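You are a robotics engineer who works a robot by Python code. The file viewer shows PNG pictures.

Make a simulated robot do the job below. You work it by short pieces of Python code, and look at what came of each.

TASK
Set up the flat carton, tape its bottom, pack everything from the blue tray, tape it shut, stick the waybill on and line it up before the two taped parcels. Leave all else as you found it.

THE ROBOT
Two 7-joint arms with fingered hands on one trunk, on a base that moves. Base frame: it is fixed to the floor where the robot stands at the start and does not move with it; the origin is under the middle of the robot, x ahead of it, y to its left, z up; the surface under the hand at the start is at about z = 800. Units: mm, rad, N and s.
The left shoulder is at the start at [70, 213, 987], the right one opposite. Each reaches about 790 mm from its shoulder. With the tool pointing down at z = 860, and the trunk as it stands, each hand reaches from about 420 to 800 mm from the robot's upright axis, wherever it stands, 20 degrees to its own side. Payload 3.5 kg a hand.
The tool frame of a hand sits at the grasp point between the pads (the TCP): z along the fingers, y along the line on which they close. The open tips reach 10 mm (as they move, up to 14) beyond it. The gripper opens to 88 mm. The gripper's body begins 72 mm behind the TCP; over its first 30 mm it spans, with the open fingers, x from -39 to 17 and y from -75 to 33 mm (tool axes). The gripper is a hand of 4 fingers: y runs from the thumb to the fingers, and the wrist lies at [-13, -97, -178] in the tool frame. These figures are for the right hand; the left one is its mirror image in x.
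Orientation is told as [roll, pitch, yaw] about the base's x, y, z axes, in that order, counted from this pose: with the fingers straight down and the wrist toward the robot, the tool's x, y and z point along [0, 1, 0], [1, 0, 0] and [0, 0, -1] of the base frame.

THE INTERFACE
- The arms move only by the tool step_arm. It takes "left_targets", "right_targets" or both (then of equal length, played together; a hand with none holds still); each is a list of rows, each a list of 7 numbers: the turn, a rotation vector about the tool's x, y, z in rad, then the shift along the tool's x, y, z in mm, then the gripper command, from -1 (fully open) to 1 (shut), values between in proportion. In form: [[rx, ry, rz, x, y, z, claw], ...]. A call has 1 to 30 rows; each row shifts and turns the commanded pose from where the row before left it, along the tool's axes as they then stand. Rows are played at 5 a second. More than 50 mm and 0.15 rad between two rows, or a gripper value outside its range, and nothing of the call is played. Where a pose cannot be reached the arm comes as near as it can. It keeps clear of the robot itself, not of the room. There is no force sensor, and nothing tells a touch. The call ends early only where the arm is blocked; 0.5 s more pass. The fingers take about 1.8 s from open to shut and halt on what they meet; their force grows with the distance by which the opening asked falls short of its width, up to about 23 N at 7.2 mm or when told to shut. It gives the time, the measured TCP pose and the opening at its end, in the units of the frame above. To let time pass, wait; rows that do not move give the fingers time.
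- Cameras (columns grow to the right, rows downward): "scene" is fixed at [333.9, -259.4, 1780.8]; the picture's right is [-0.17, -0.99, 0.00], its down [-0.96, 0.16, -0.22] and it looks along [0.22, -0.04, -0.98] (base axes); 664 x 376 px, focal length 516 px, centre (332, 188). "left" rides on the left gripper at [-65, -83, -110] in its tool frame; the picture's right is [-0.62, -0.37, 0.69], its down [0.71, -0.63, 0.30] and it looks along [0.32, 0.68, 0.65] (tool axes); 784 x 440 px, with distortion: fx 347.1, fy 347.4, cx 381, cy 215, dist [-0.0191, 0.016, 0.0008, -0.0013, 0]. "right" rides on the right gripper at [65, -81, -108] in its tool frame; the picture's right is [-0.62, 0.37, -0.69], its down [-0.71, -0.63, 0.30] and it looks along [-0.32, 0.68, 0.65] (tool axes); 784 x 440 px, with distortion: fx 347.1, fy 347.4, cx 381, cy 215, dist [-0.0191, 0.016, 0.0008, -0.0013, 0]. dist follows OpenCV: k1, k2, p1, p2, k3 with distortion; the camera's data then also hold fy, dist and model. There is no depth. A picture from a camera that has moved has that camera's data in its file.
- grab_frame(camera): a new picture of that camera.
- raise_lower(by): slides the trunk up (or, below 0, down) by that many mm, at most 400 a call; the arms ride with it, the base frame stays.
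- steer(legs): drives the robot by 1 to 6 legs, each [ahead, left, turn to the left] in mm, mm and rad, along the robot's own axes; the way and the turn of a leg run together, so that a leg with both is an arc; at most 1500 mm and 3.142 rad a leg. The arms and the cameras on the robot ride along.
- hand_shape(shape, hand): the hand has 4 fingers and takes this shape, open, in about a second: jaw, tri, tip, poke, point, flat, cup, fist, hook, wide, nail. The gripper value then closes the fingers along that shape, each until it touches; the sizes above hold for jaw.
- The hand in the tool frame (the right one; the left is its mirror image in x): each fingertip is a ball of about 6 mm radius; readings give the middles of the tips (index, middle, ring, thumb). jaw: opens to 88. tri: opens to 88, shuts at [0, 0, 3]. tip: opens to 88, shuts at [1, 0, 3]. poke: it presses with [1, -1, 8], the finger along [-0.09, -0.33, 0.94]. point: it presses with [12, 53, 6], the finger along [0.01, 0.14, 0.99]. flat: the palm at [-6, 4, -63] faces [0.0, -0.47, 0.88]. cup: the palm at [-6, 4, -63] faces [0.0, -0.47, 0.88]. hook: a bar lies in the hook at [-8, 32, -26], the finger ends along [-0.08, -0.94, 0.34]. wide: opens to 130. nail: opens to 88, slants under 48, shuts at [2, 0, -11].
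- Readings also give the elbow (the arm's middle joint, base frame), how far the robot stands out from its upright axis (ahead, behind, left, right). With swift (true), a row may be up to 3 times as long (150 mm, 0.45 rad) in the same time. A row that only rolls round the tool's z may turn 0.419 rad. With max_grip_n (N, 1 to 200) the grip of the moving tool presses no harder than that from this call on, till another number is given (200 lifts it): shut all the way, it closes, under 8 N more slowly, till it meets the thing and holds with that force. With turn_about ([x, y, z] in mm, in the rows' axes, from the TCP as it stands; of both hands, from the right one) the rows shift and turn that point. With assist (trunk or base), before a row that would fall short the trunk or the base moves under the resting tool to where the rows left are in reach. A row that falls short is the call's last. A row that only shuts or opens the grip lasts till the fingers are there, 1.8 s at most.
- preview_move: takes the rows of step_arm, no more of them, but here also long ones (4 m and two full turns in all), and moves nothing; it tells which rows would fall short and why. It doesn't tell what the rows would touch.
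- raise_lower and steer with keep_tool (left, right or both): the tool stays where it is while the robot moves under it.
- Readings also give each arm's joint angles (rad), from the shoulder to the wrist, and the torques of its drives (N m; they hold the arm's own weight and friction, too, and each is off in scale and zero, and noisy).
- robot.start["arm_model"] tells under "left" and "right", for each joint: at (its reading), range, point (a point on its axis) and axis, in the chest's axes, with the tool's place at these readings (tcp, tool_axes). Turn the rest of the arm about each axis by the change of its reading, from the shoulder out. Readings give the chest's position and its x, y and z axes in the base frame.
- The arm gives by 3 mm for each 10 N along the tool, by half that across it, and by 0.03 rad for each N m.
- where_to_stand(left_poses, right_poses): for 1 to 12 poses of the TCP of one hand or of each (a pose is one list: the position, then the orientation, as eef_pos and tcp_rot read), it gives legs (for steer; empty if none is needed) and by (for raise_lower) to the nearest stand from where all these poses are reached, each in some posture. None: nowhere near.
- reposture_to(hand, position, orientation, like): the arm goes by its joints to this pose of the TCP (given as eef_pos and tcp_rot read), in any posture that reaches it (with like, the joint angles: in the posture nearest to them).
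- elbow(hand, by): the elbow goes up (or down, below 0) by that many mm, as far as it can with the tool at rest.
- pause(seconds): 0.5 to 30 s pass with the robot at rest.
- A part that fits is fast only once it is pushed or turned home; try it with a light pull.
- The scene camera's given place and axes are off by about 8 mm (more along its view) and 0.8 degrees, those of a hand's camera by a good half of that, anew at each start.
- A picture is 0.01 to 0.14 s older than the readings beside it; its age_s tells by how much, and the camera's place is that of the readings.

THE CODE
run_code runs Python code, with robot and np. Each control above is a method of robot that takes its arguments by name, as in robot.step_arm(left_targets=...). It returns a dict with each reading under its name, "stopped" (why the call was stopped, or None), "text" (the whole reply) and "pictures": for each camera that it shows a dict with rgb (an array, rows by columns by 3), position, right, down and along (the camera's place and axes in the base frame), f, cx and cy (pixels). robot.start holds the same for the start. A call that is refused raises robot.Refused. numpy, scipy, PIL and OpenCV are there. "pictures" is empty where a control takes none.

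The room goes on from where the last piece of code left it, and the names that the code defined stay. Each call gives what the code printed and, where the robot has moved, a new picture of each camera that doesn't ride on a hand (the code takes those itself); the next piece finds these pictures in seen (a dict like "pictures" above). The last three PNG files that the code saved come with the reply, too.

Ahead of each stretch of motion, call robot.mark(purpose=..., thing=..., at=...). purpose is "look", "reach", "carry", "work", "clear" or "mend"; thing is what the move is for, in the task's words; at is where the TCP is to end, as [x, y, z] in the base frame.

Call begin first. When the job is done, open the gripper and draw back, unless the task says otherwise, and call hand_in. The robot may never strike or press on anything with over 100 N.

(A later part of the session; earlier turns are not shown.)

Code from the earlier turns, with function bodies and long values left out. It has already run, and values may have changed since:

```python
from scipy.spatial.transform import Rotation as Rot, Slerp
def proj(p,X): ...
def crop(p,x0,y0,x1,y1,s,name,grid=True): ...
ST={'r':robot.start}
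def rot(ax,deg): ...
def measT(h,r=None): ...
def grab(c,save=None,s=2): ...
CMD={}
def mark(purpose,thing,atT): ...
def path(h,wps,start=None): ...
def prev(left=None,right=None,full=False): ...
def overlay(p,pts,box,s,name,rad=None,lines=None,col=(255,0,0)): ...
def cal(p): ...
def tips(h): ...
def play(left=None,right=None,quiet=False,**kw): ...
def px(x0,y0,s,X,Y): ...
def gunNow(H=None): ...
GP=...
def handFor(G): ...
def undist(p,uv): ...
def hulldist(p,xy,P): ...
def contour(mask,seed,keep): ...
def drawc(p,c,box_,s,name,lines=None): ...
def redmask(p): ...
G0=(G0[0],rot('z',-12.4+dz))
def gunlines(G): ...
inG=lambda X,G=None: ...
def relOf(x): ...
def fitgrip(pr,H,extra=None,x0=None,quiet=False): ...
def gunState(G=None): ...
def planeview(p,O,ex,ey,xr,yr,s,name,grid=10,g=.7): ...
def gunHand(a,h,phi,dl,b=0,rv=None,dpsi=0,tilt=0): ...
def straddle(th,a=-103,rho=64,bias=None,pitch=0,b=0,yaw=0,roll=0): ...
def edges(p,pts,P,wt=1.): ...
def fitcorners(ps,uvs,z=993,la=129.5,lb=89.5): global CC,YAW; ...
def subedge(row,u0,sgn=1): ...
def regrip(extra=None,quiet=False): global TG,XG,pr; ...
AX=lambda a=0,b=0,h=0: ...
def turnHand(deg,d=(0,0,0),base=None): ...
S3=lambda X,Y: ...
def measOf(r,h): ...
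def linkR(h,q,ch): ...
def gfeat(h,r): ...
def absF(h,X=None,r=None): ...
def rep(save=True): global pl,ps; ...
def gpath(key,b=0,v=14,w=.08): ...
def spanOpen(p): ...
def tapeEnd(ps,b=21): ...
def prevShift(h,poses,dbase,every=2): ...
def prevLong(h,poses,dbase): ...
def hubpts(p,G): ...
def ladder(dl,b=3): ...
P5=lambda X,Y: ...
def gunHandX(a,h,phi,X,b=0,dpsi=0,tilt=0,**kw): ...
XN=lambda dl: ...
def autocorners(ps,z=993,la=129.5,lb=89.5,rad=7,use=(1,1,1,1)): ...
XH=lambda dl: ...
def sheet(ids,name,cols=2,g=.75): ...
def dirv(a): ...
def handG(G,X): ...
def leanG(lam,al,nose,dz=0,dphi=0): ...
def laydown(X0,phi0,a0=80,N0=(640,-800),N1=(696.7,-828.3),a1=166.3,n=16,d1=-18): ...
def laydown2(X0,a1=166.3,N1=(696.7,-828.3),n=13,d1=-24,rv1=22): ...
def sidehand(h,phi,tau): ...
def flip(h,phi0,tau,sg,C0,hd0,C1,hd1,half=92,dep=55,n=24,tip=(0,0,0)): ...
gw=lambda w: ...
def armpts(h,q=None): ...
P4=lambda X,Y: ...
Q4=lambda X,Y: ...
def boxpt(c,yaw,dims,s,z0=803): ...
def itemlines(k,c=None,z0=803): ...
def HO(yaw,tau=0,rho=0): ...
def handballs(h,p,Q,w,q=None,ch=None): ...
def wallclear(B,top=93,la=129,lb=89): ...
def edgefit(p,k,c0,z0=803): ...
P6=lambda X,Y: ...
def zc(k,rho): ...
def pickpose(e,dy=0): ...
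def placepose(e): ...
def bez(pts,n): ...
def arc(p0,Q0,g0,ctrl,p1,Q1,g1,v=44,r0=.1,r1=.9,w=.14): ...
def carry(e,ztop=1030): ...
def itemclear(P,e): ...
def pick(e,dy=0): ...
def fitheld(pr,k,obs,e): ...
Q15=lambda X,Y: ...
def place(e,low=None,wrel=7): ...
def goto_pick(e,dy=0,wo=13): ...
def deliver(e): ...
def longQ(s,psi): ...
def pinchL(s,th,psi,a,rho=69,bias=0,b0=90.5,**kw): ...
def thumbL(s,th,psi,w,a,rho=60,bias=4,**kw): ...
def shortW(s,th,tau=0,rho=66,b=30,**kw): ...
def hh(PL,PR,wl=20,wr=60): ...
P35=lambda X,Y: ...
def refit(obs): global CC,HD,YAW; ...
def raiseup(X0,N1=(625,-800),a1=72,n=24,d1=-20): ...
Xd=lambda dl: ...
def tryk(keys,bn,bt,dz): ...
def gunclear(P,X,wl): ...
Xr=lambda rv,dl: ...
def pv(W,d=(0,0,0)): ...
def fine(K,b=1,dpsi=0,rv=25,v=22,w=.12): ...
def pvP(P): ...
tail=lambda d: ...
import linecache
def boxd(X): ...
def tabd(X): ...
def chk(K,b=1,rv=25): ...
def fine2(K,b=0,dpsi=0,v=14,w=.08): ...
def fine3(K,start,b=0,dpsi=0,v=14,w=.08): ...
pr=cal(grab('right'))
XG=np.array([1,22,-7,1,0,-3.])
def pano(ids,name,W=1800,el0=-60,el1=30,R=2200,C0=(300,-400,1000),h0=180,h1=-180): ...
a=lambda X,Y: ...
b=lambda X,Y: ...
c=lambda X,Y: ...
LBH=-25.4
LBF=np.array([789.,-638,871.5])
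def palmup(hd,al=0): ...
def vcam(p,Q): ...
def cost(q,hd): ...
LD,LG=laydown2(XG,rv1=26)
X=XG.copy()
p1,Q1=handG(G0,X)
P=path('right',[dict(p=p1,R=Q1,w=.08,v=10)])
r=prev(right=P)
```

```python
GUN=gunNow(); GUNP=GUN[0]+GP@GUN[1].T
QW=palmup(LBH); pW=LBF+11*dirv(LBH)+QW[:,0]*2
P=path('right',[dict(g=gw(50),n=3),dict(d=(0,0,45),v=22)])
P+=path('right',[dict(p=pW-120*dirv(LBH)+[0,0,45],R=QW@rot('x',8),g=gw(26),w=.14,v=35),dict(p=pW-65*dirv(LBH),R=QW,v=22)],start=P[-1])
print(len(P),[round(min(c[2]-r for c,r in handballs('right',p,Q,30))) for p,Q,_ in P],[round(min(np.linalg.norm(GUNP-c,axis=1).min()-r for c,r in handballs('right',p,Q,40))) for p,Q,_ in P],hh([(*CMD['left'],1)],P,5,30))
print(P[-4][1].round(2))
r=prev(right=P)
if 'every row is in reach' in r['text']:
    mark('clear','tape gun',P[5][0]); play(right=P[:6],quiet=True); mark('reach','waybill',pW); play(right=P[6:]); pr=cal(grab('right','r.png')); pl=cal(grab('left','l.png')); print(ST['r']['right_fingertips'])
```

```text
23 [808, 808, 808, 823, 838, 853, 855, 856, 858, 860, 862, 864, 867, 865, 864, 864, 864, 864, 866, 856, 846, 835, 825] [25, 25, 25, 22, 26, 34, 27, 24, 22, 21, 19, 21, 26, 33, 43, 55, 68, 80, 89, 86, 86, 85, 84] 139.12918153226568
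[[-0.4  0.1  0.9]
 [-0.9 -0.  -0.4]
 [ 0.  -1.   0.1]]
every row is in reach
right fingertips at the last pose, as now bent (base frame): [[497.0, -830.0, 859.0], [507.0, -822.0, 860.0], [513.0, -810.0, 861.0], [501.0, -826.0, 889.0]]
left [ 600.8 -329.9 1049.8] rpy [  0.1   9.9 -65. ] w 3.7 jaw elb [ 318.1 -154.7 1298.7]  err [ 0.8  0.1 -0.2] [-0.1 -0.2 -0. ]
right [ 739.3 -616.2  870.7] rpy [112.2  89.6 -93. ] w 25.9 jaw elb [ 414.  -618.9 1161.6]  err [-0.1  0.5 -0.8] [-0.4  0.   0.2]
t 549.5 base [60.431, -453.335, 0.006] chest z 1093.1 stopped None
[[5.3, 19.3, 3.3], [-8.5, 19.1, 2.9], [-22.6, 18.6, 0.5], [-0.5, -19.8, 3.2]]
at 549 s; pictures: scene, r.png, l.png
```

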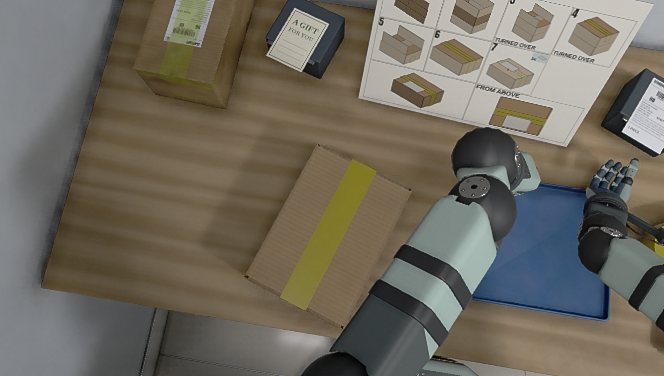

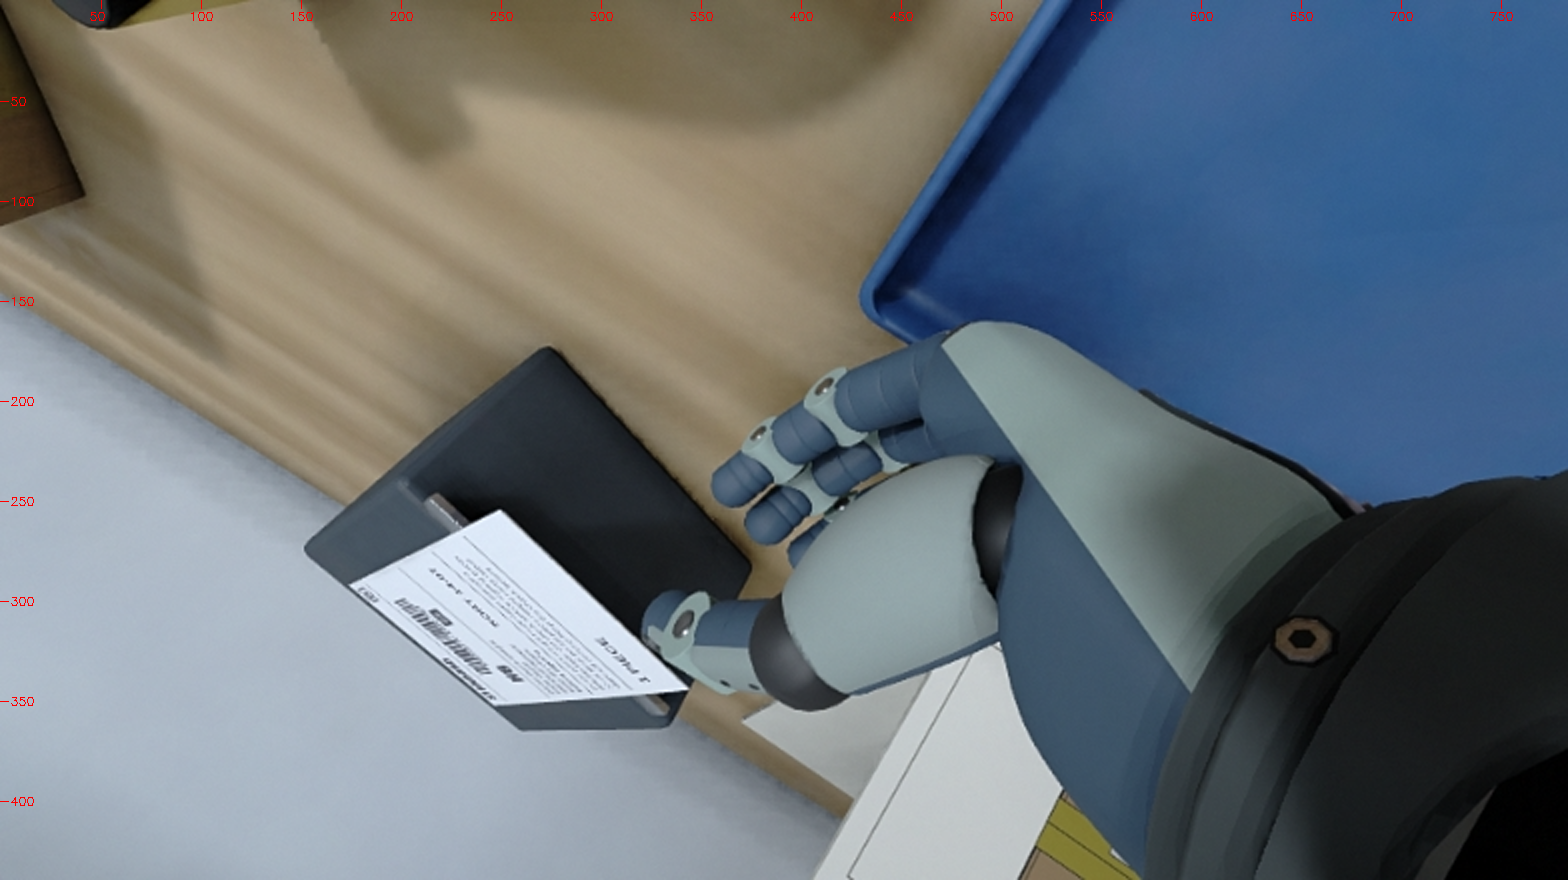

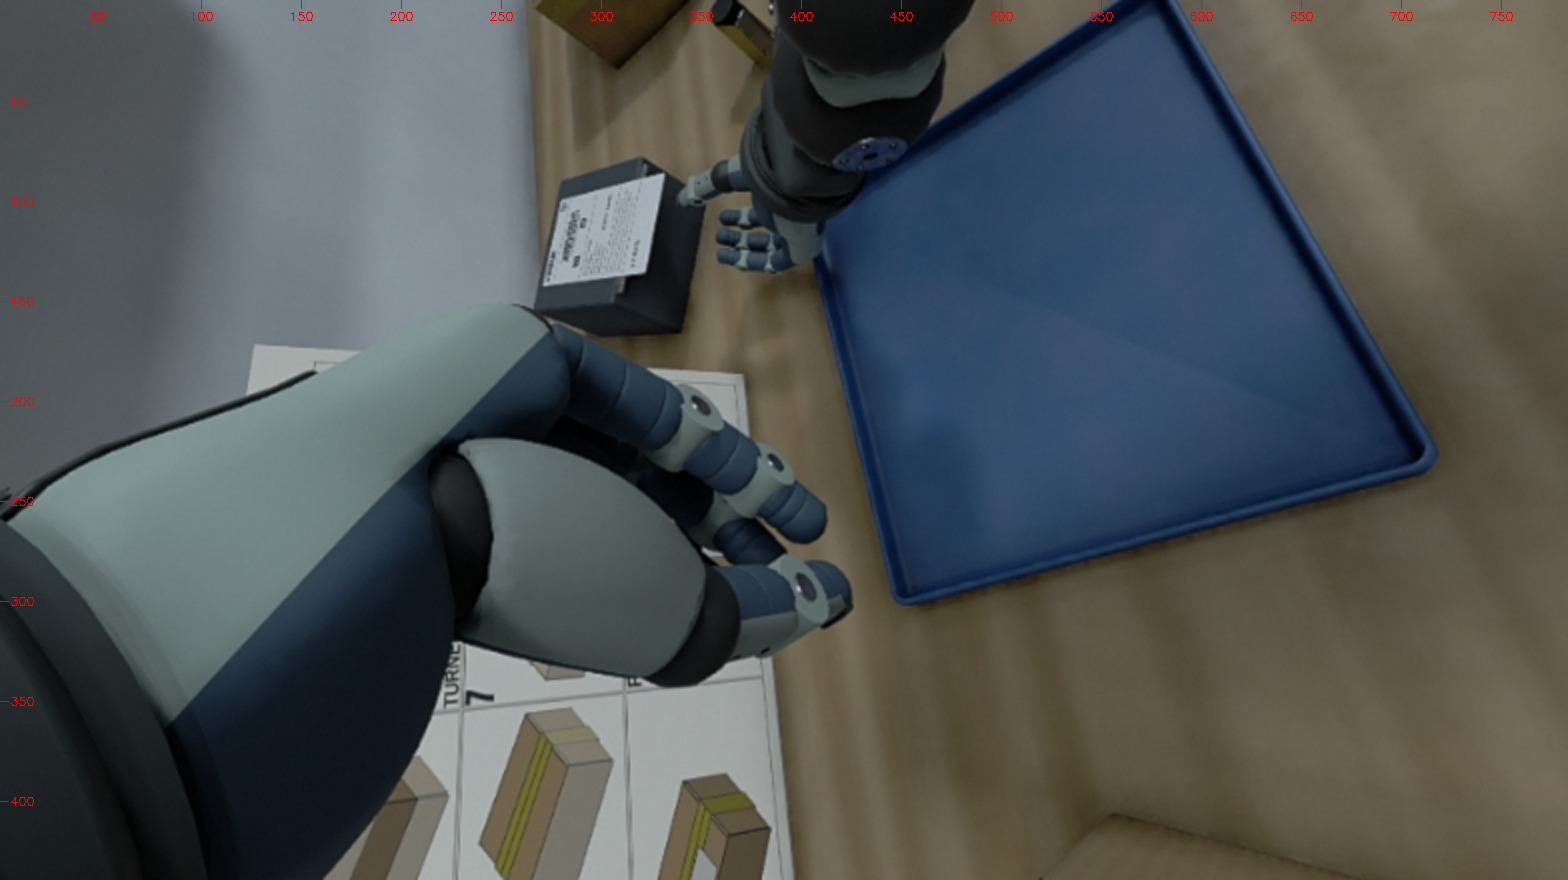

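```python
crop(pr,160,235,360,370,7,'r.png'); crop(pl,260,75,350,155,12,'l.png')
FLp=np.array([805.4,-603.4,871.5]); FRp=np.array([772.7,-672.5,871.1]); BRp=np.array([889.1,-728,871.5]); BLp=BRp+FLp-FRp
print(proj(pr,[FLp,FRp,BRp,BLp]),proj(pl,[FLp,FRp,BRp,BLp]))
```

```text
[[344.5 339.6]
 [250.  248.3]
 [174.5 287. ]
 [247.4 348.2]] [[320.2 136.1]
 [330.5  86.3]
 [279.6  99.4]
 [269.9 142.3]]
at 549 s; pictures: r.png, l.png
```

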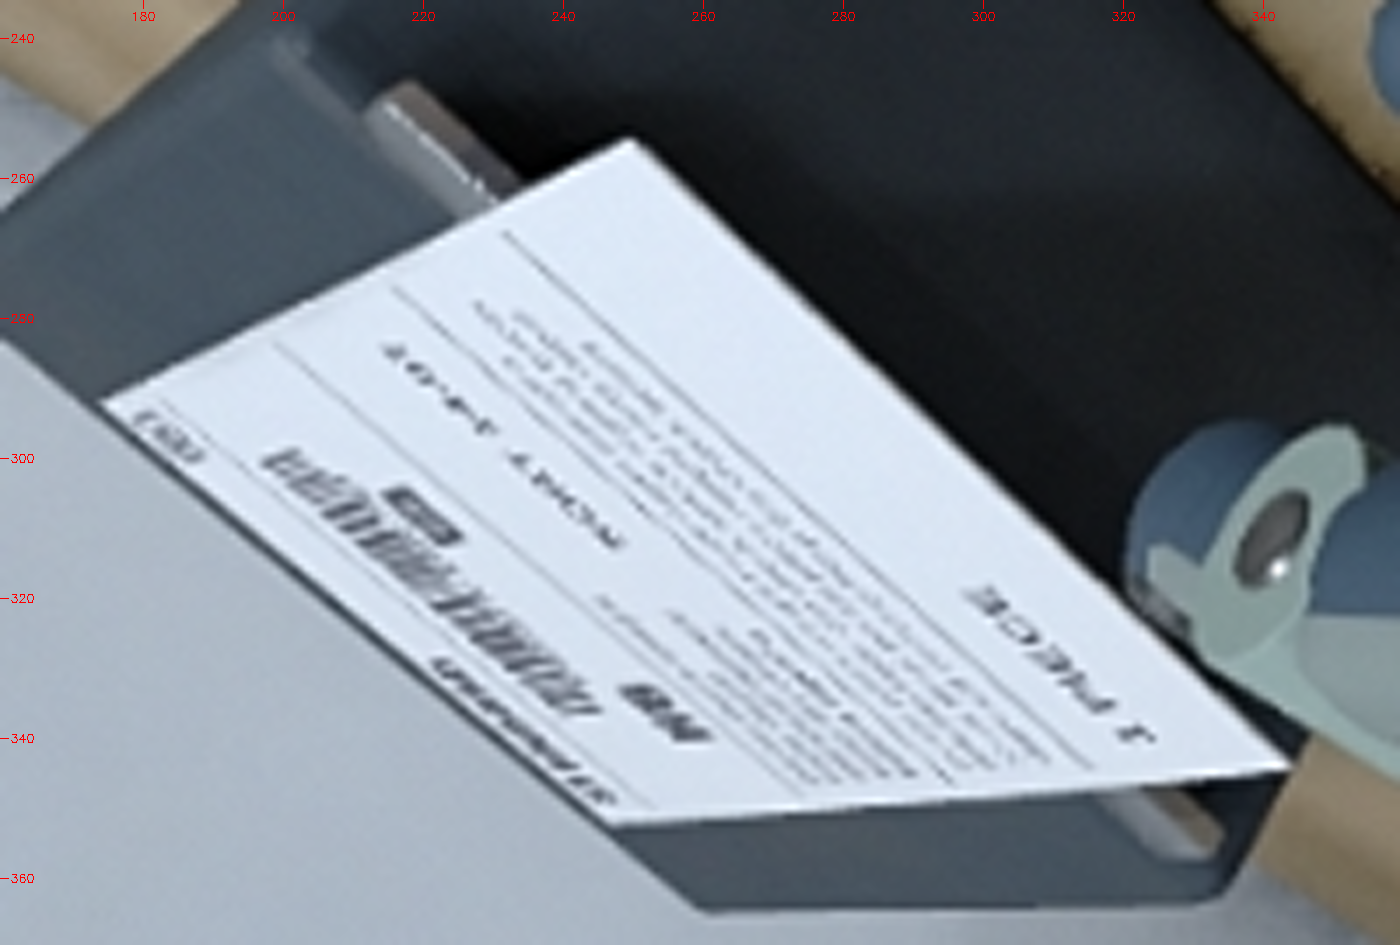

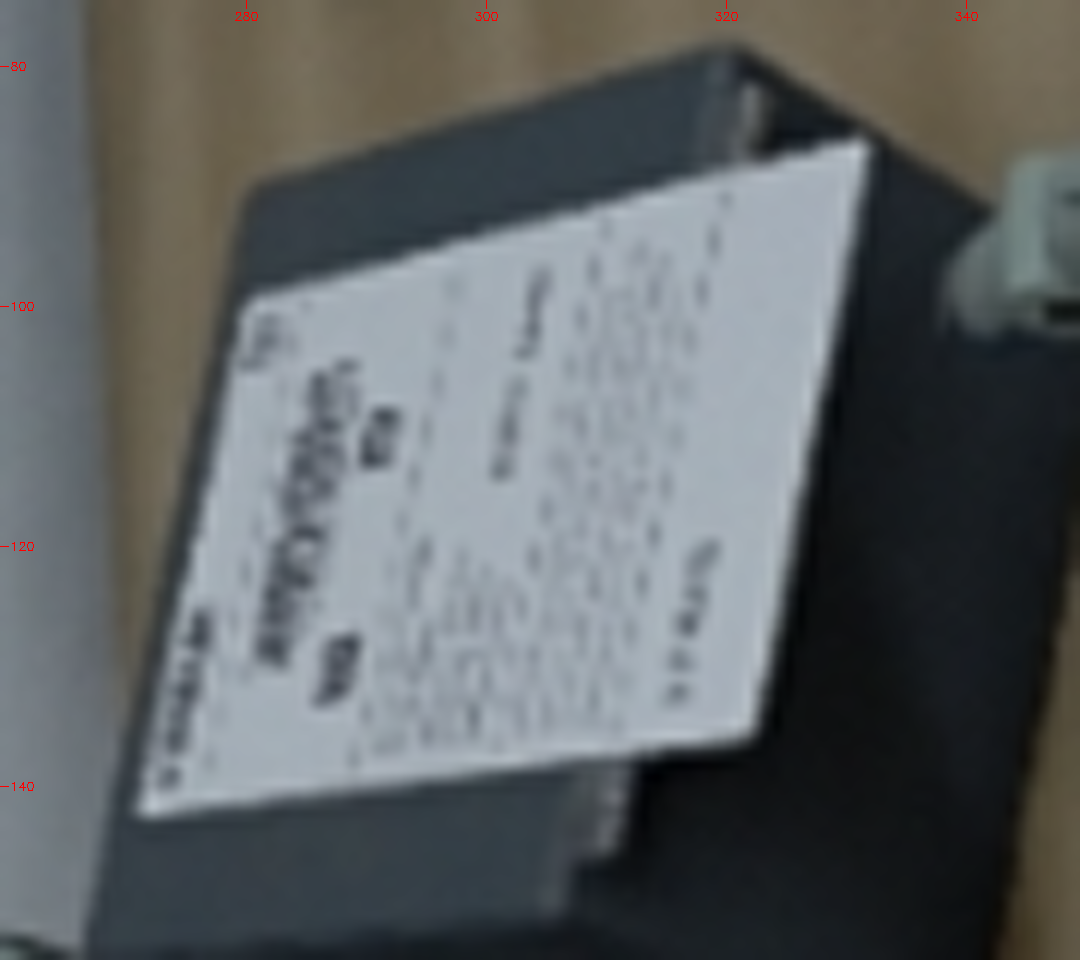

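```python
from scipy.optimize import least_squares
r_=lambda X,Y:px(160,235,7,X,Y); l_=lambda X,Y:px(260,75,12,X,Y)
uR=np.array([r_(1294,767),r_(633,137),r_(97,402),r_(615,825)]); uL=np.array([l_(757,742),l_(872,138),l_(246,299),l_(135,819)])
def lab(x):
    d=dirv(x[3]); s=dirv(x[3]+90); c=np.array(x[:3]); W,Ln=x[4:6]
    return np.array([c+s*W/2,c-s*W/2,c-s*W/2+d*Ln,c+s*W/2+d*Ln])
x0=[789,-638,871.5,-25.4,76,129]
for nm,f in dict(both=lambda x:np.r_[(proj(pr,lab(x))-uR).ravel(),(proj(pl,lab(x))-uL).ravel()],right=lambda x:np.r_[(proj(pr,lab(x))-uR).ravel(),(x[4]-76.3)*3]).items():
    o=least_squares(f,x0); print(nm,o.x.round(1),np.abs(o.fun).max().round(1)); pm,Qm=measT('right'); print('  in tool',((lab(o.x)-pm)@Qm).round(1).tolist())
T_=tips('right'); print(proj(pr,T_),proj(pl,T_))
circ=lambda c,p:[c+6*(np.cos(a)*p['right']+np.sin(a)*p['down']) for a in np.linspace(0,6.3,20)]
overlay(pr,None,(300,200,440,350),6,'r.png',lines=[circ(c,pr) for c in T_]); overlay(pl,None,(320,70,410,150),10,'l.png',lines=[circ(c,pl) for c in T_])
```

```text
both [ 785.6 -635.9  875.1  -25.2   74.9  128.8] 2.3
  in tool [[-39.4, -4.5, 50.3], [35.5, -4.0, 50.3], [35.4, -3.6, 179.1], [-39.5, -4.1, 179.0]]
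right [ 789.8 -636.4  873.5  -25.2   76.3  131.8] 0.6
  in tool [[-41.4, -3.0, 54.3], [34.9, -2.4, 54.4], [34.7, -2.0, 186.2], [-41.6, -2.6, 186.1]]
[[368.8 241.3]
 [386.4 260.6]
 [406.3 279.3]
 [339.6 314.6]] [[361.1 107.4]
 [359.5 116.7]
 [358.7 126.1]
 [340.4  99. ]]
at 549 s; pictures: r.png, l.png
```

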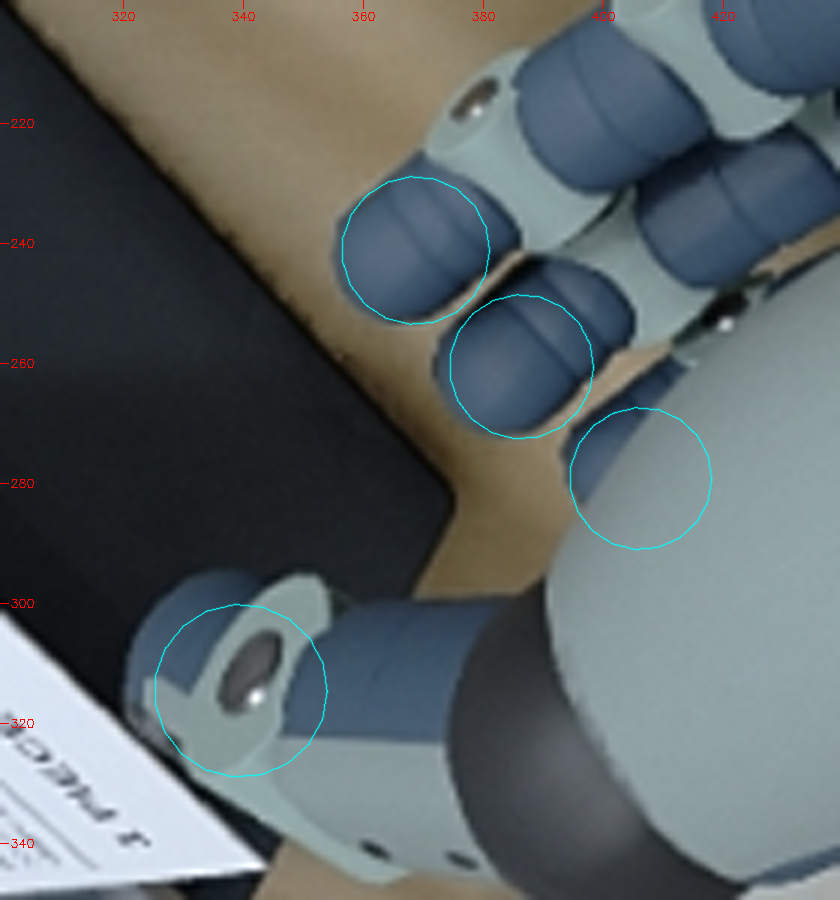

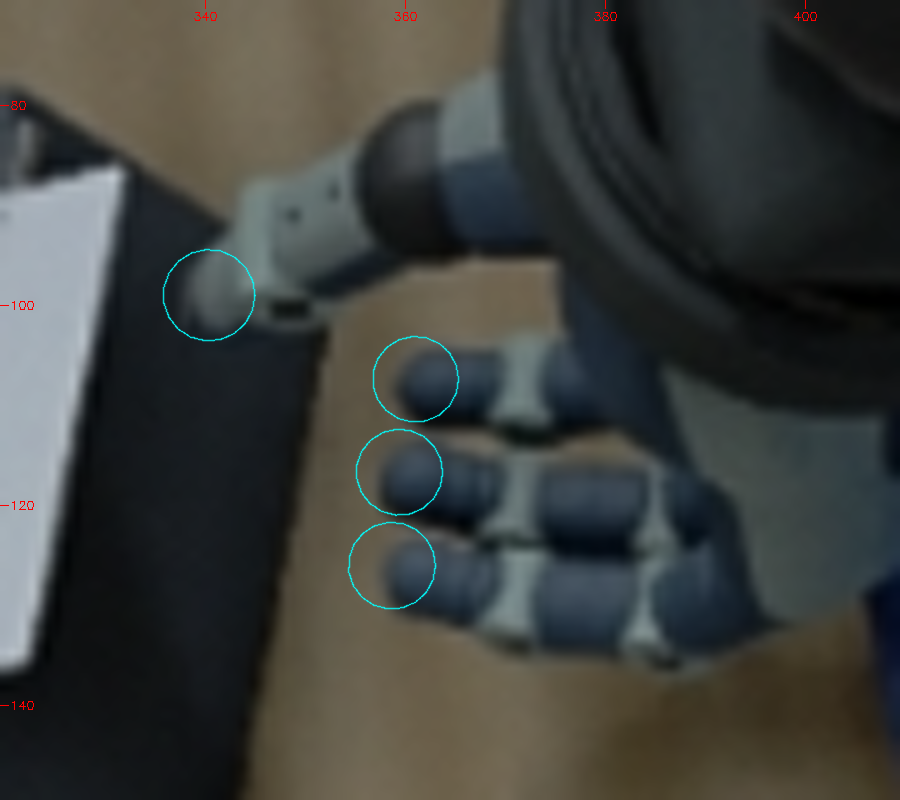

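```python
pm,Qm=measT('right'); pW=pm+Qm@np.array([-1,-2.7,64.])
P=path('right',[dict(p=pW-12*dirv(LBH),R=palmup(-25.2),g=gw(20),v=18),dict(p=pW,v=7)]); r=prev(right=P)
if 'every row is in reach' in r['text']:
    mark('reach','waybill',pW); play(right=P); pr=cal(grab('right')); crop(pr,180,200,460,420,5,'r.png'); pl=cal(grab('left')); crop(pl,250,65,390,165,9,'l.png'); print(ST['r']['right_fingertips'])
```

```text
every row is in reach
right fingertips at the last pose, as now bent (base frame): [[542.0, -876.0, 854.0], [552.0, -866.0, 854.0], [560.0, -854.0, 854.0], [545.0, -871.0, 893.0]]
left [ 600.6 -329.9 1049.7] rpy [  0.1   9.9 -65. ] w 3.7 jaw elb [ 318.5 -153.2 1303.3]  err [ 0.6  0.1 -0.3] [-0.1 -0.2 -0. ]
right [ 798.9 -645.   873.3] rpy [114.1  89.6 -91.1] w 18.9 jaw elb [ 418.8 -607.9 1137.4]  err [ 1.3 -2.4 -0.3] [-0.4  0.   0. ]
t 551.6 base [60.431, -453.335, 0.006] chest z 1093.7 stopped None
[[4.8, 16.1, 4.2], [-9.2, 16.8, 2.9], [-23.0, 15.8, 0.3], [0.3, -16.1, 3.1]]
at 552 s; pictures: scene, r.png, l.png
```

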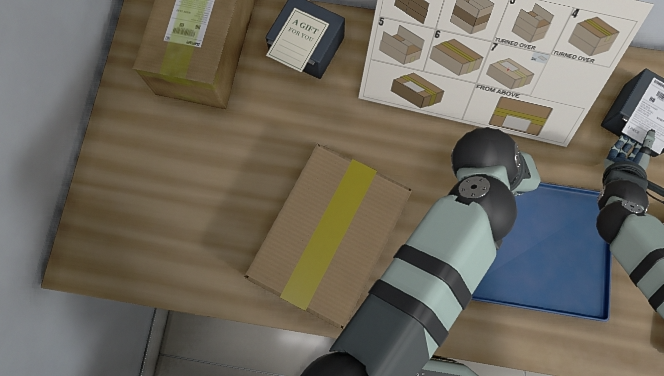

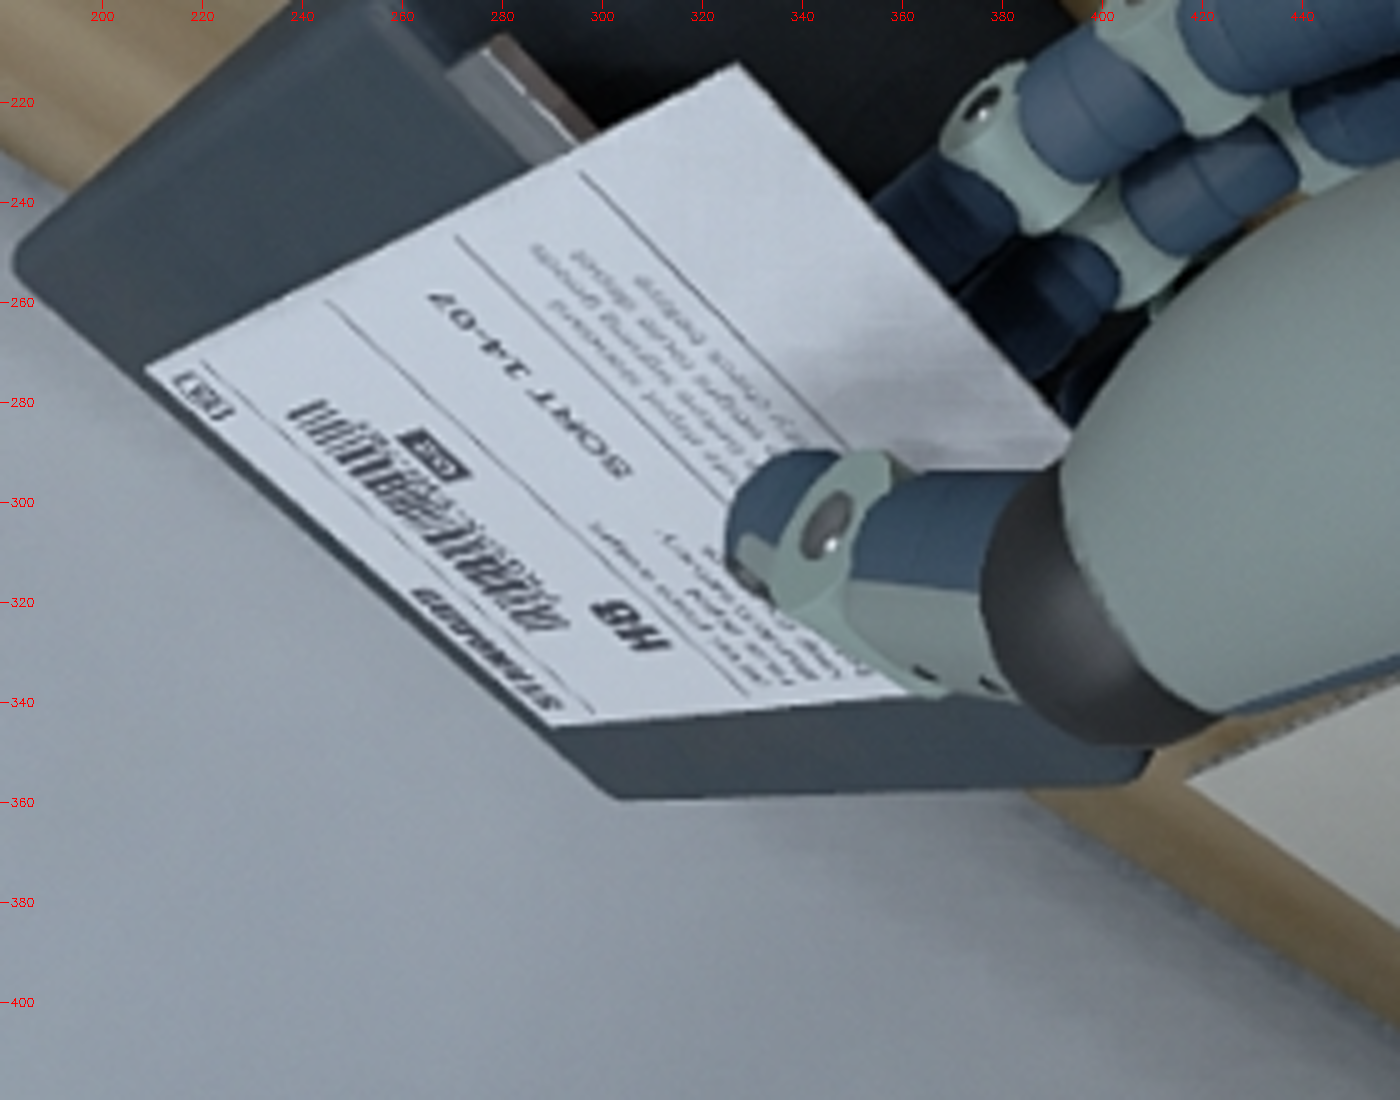

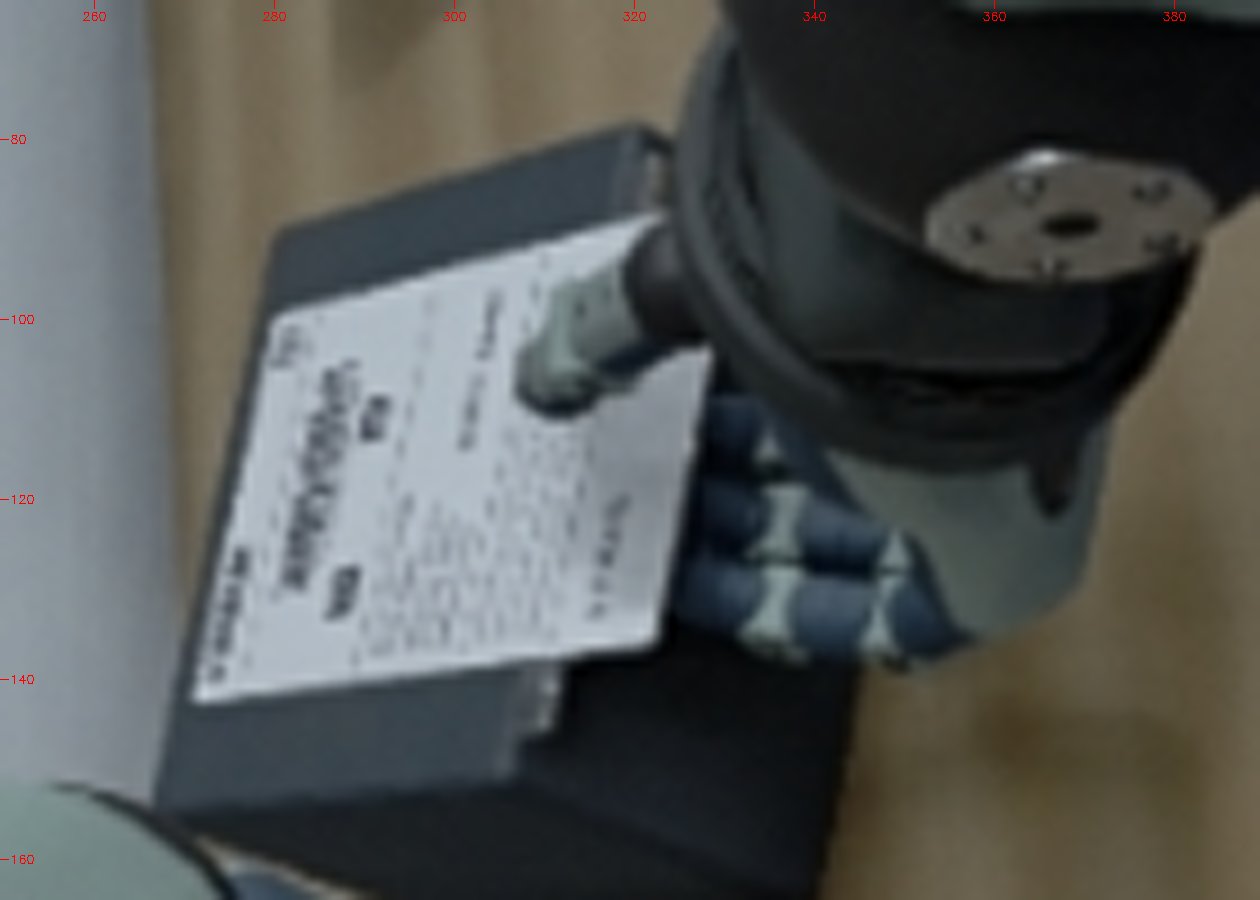

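```python
LW,LL=76.3,131.
def labT(x):
    R_=Rot.from_rotvec(np.radians(x[3:6])).as_matrix(); return np.array(x[:3])+np.array([[-LW/2,0,0],[LW/2,0,0],[LW/2,0,LL],[-LW/2,0,LL]])@R_.T
def fitlab(pic,FR,BR,BL,E,x0=(-3,0,-10,0,0,0)):
    pm,Qm=measT('right')
    def f(x):
        U=proj(pic,pm+labT(x)@Qm.T); r=[U[1]-FR,U[2]-BR,U[3]-BL]
        for i,j,q in E:
            d=U[j]-U[i]; d/=np.linalg.norm(d); r.append([np.cross(np.r_[d,0],np.r_[np.array(q)-U[i],0])[2]])
        return np.concatenate(r)
    o=least_squares(f,x0); print('label in tool',o.x.round(1),'res',np.abs(o.fun).max().round(1)); return o.x
r_=lambda X,Y:px(180,200,5,X,Y)
XLb=fitlab(pr,r_(738,62),r_(143,370),r_(553,726),[(1,0,r_(1070,433)),(3,0,r_(900,693))])
if abs(XLb[1])<2.5 and -15<XLb[2]<-7:
    mark('reach','waybill',pW); play(right=path('right',[dict(g=1,n=1)]),max_grip_n=10); pr=cal(grab('right')); crop(pr,180,200,460,420,5,'r.png'); print(ST['r']['right_fingertips'])
```

```text
label in tool [ -3.3  -0.3 -12.9  -0.    0.    0.4] res 0.4
left [ 600.8 -329.9 1049.7] rpy [  0.1   9.9 -65. ] w 3.7 jaw elb [ 318.5 -153.2 1303.3]  err [ 0.8  0.1 -0.3] [-0.1 -0.2 -0. ]
right [ 799.2 -644.9  873.5] rpy [118.4  89.4 -87. ] w 0.0 jaw elb [ 418.8 -607.9 1137.4]  err [ 1.6 -2.3 -0.1] [-0.6 -0.  -0.2]
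t 552.9 base [60.431, -453.335, 0.006] chest z 1093.7 stopped None
[[5.5, 3.2, 3.7], [-9.3, 5.3, 1.7], [-22.8, 0.8, 1.9], [0.1, -5.9, 2.1]]
at 553 s; pictures: scene, r.png
```

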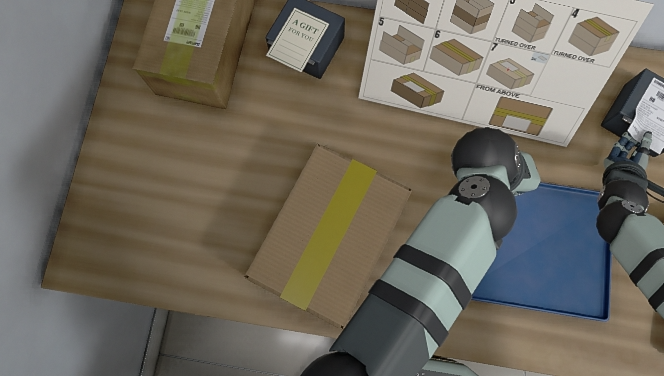

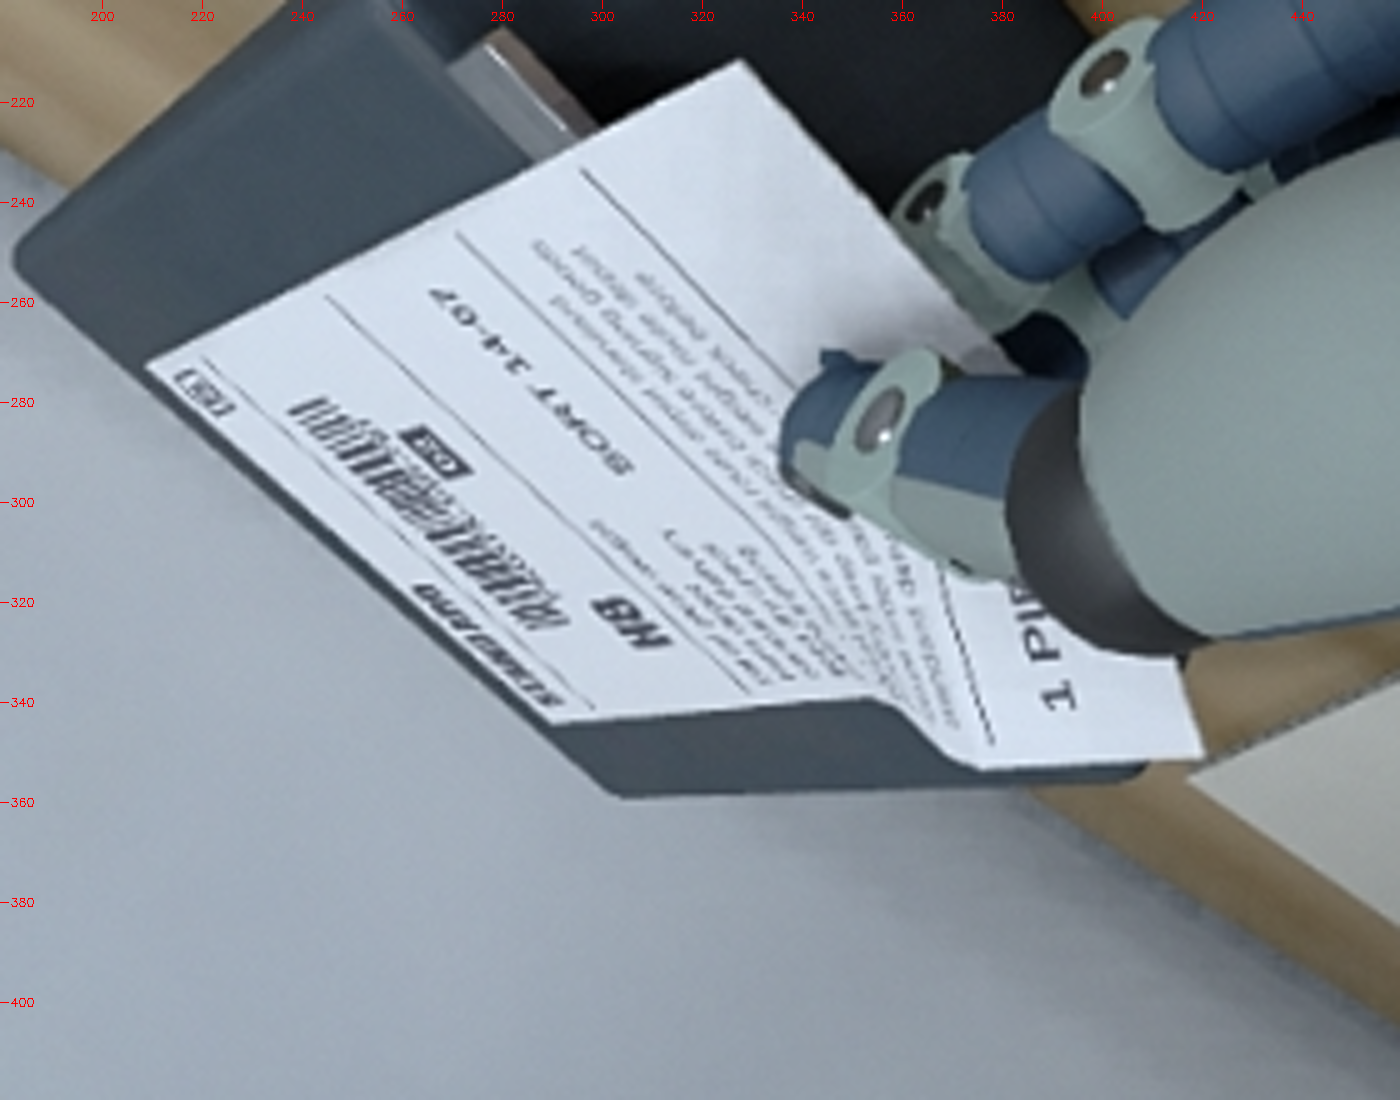

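```python
print(absF('right'))
P=path('right',[dict(d=(0,0,14),v=5)]); mark('carry','waybill off the printer',P[-1][0]); play(right=P); pr=cal(grab('right')); crop(pr,180,180,460,400,5,'r.png'); pl=cal(grab('left')); crop(pl,250,65,390,165,9,'l.png'); print(ST['r']['right_fingertips'],absF('right'))
```

```text
[-2.1  0.2 -1.1]
left [ 601.  -329.7 1049.5] rpy [  0.1   9.9 -65. ] w 3.7 jaw elb [ 318.5 -153.2 1303.3]  err [ 1.   0.3 -0.5] [-0.1 -0.2 -0. ]
right [ 797.9 -644.4  887.2] rpy [108.4  89.7 -96.9] w 0.0 jaw elb [ 413.4 -611.7 1149.6]  err [ 0.3 -1.8 -0.4] [-0.3  0.  -0.1]
t 554.0 base [60.431, -453.335, 0.006] chest z 1093.7 stopped None
[[7.4, 3.1, 3.5], [-10.4, 5.0, 3.7], [-22.7, -1.1, 1.1], [-0.1, -4.7, 3.0]] [ 0.5 -0.7 -0.5]
at 554 s; pictures: scene, r.png, l.png
```

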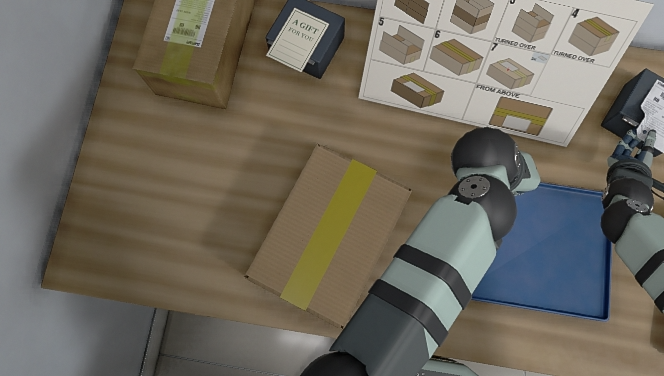

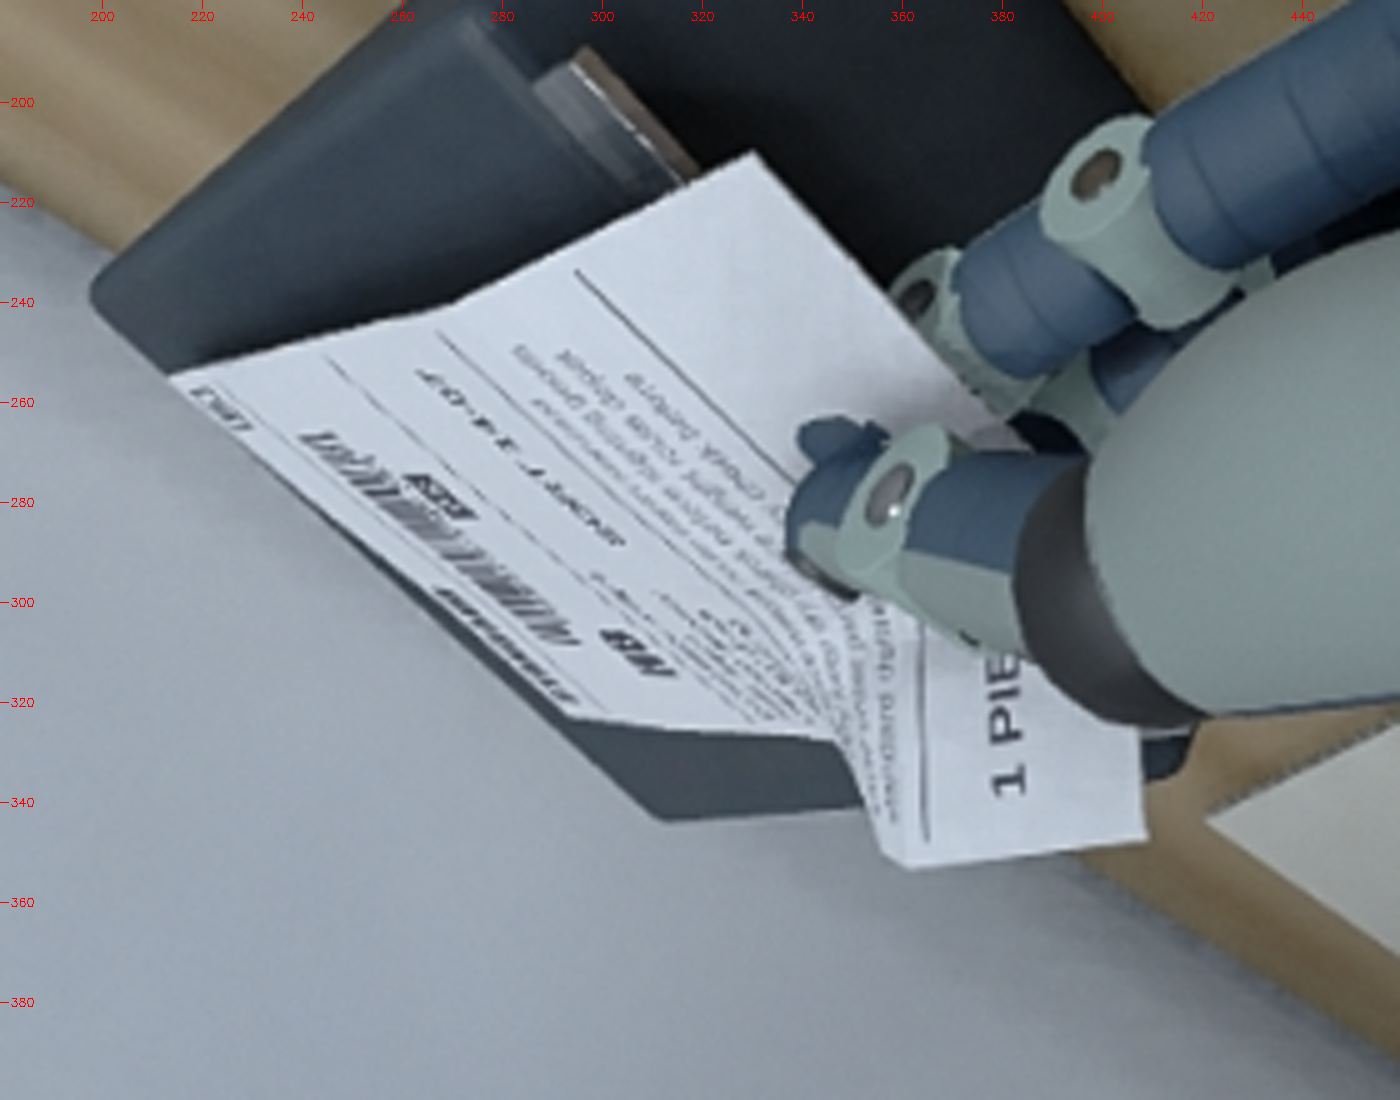

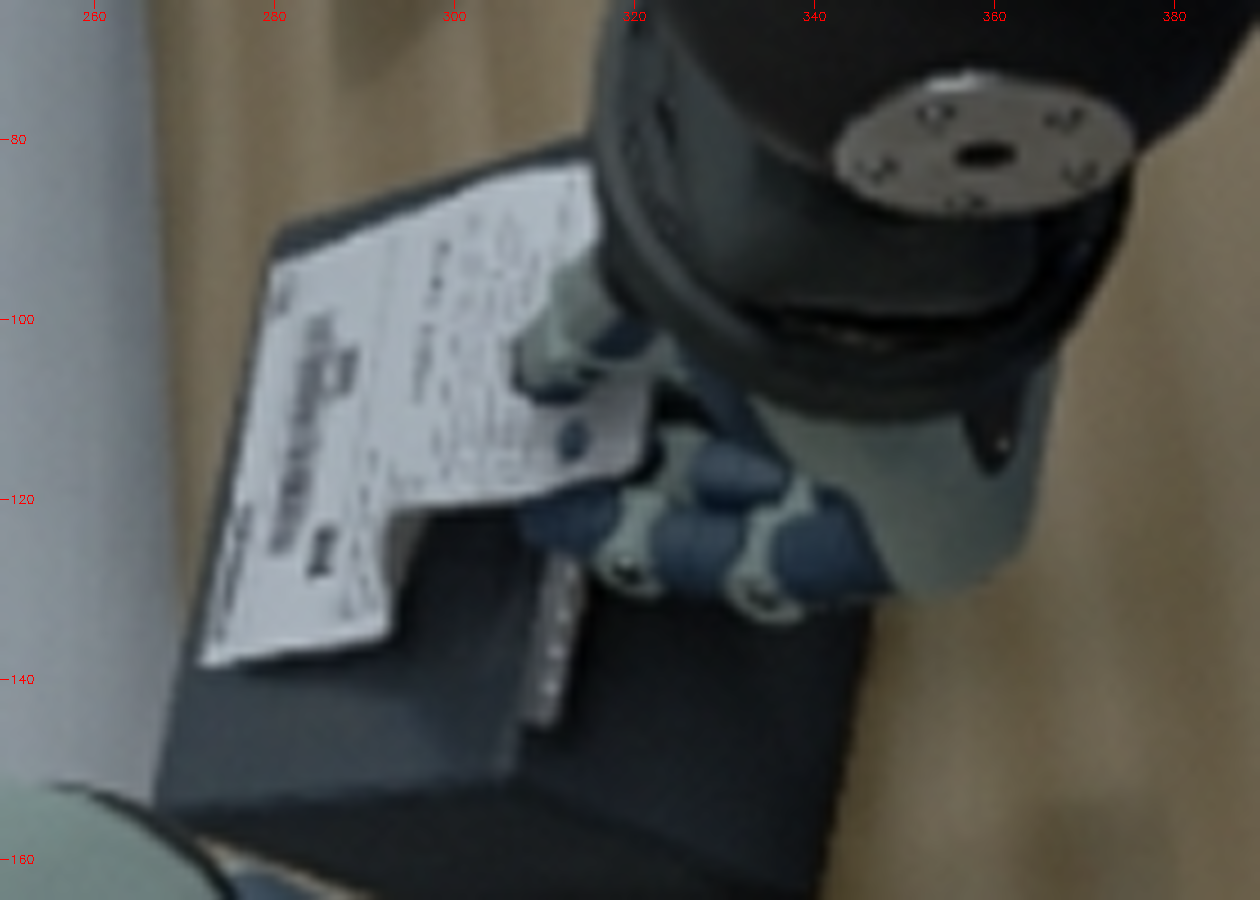

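```python
P=path('right',[dict(d=(0,0,16),v=8)]); play(right=P,max_grip_n=4); pr=cal(grab('right')); crop(pr,180,160,460,400,5,'r.png'); pl=cal(grab('left')); crop(pl,250,55,390,155,9,'l.png'); print(ST['r']['right_fingertips'],absF('right'))
```

```text
left [ 600.6 -329.9 1049.8] rpy [  0.1   9.9 -65. ] w 3.7 jaw elb [ 318.5 -153.2 1303.3]  err [ 0.6  0.1 -0.2] [-0.1 -0.2 -0. ]
right [ 796.9 -643.3  903.3] rpy [109.7  89.7 -95.6] w 0.0 jaw elb [ 413.9 -610.9 1161.9]  err [-0.7 -0.8 -0.3] [-0.3  0.  -0. ]
t 554.9 base [60.431, -453.335, 0.006] chest z 1093.7 stopped None
[[4.9, 1.3, 3.2], [-9.3, 5.2, 2.2], [-22.7, -1.1, 1.1], [-0.1, -6.3, 2.9]] [ 0.8 -0.6 -0.6]
at 555 s; pictures: scene, r.png, l.png
```

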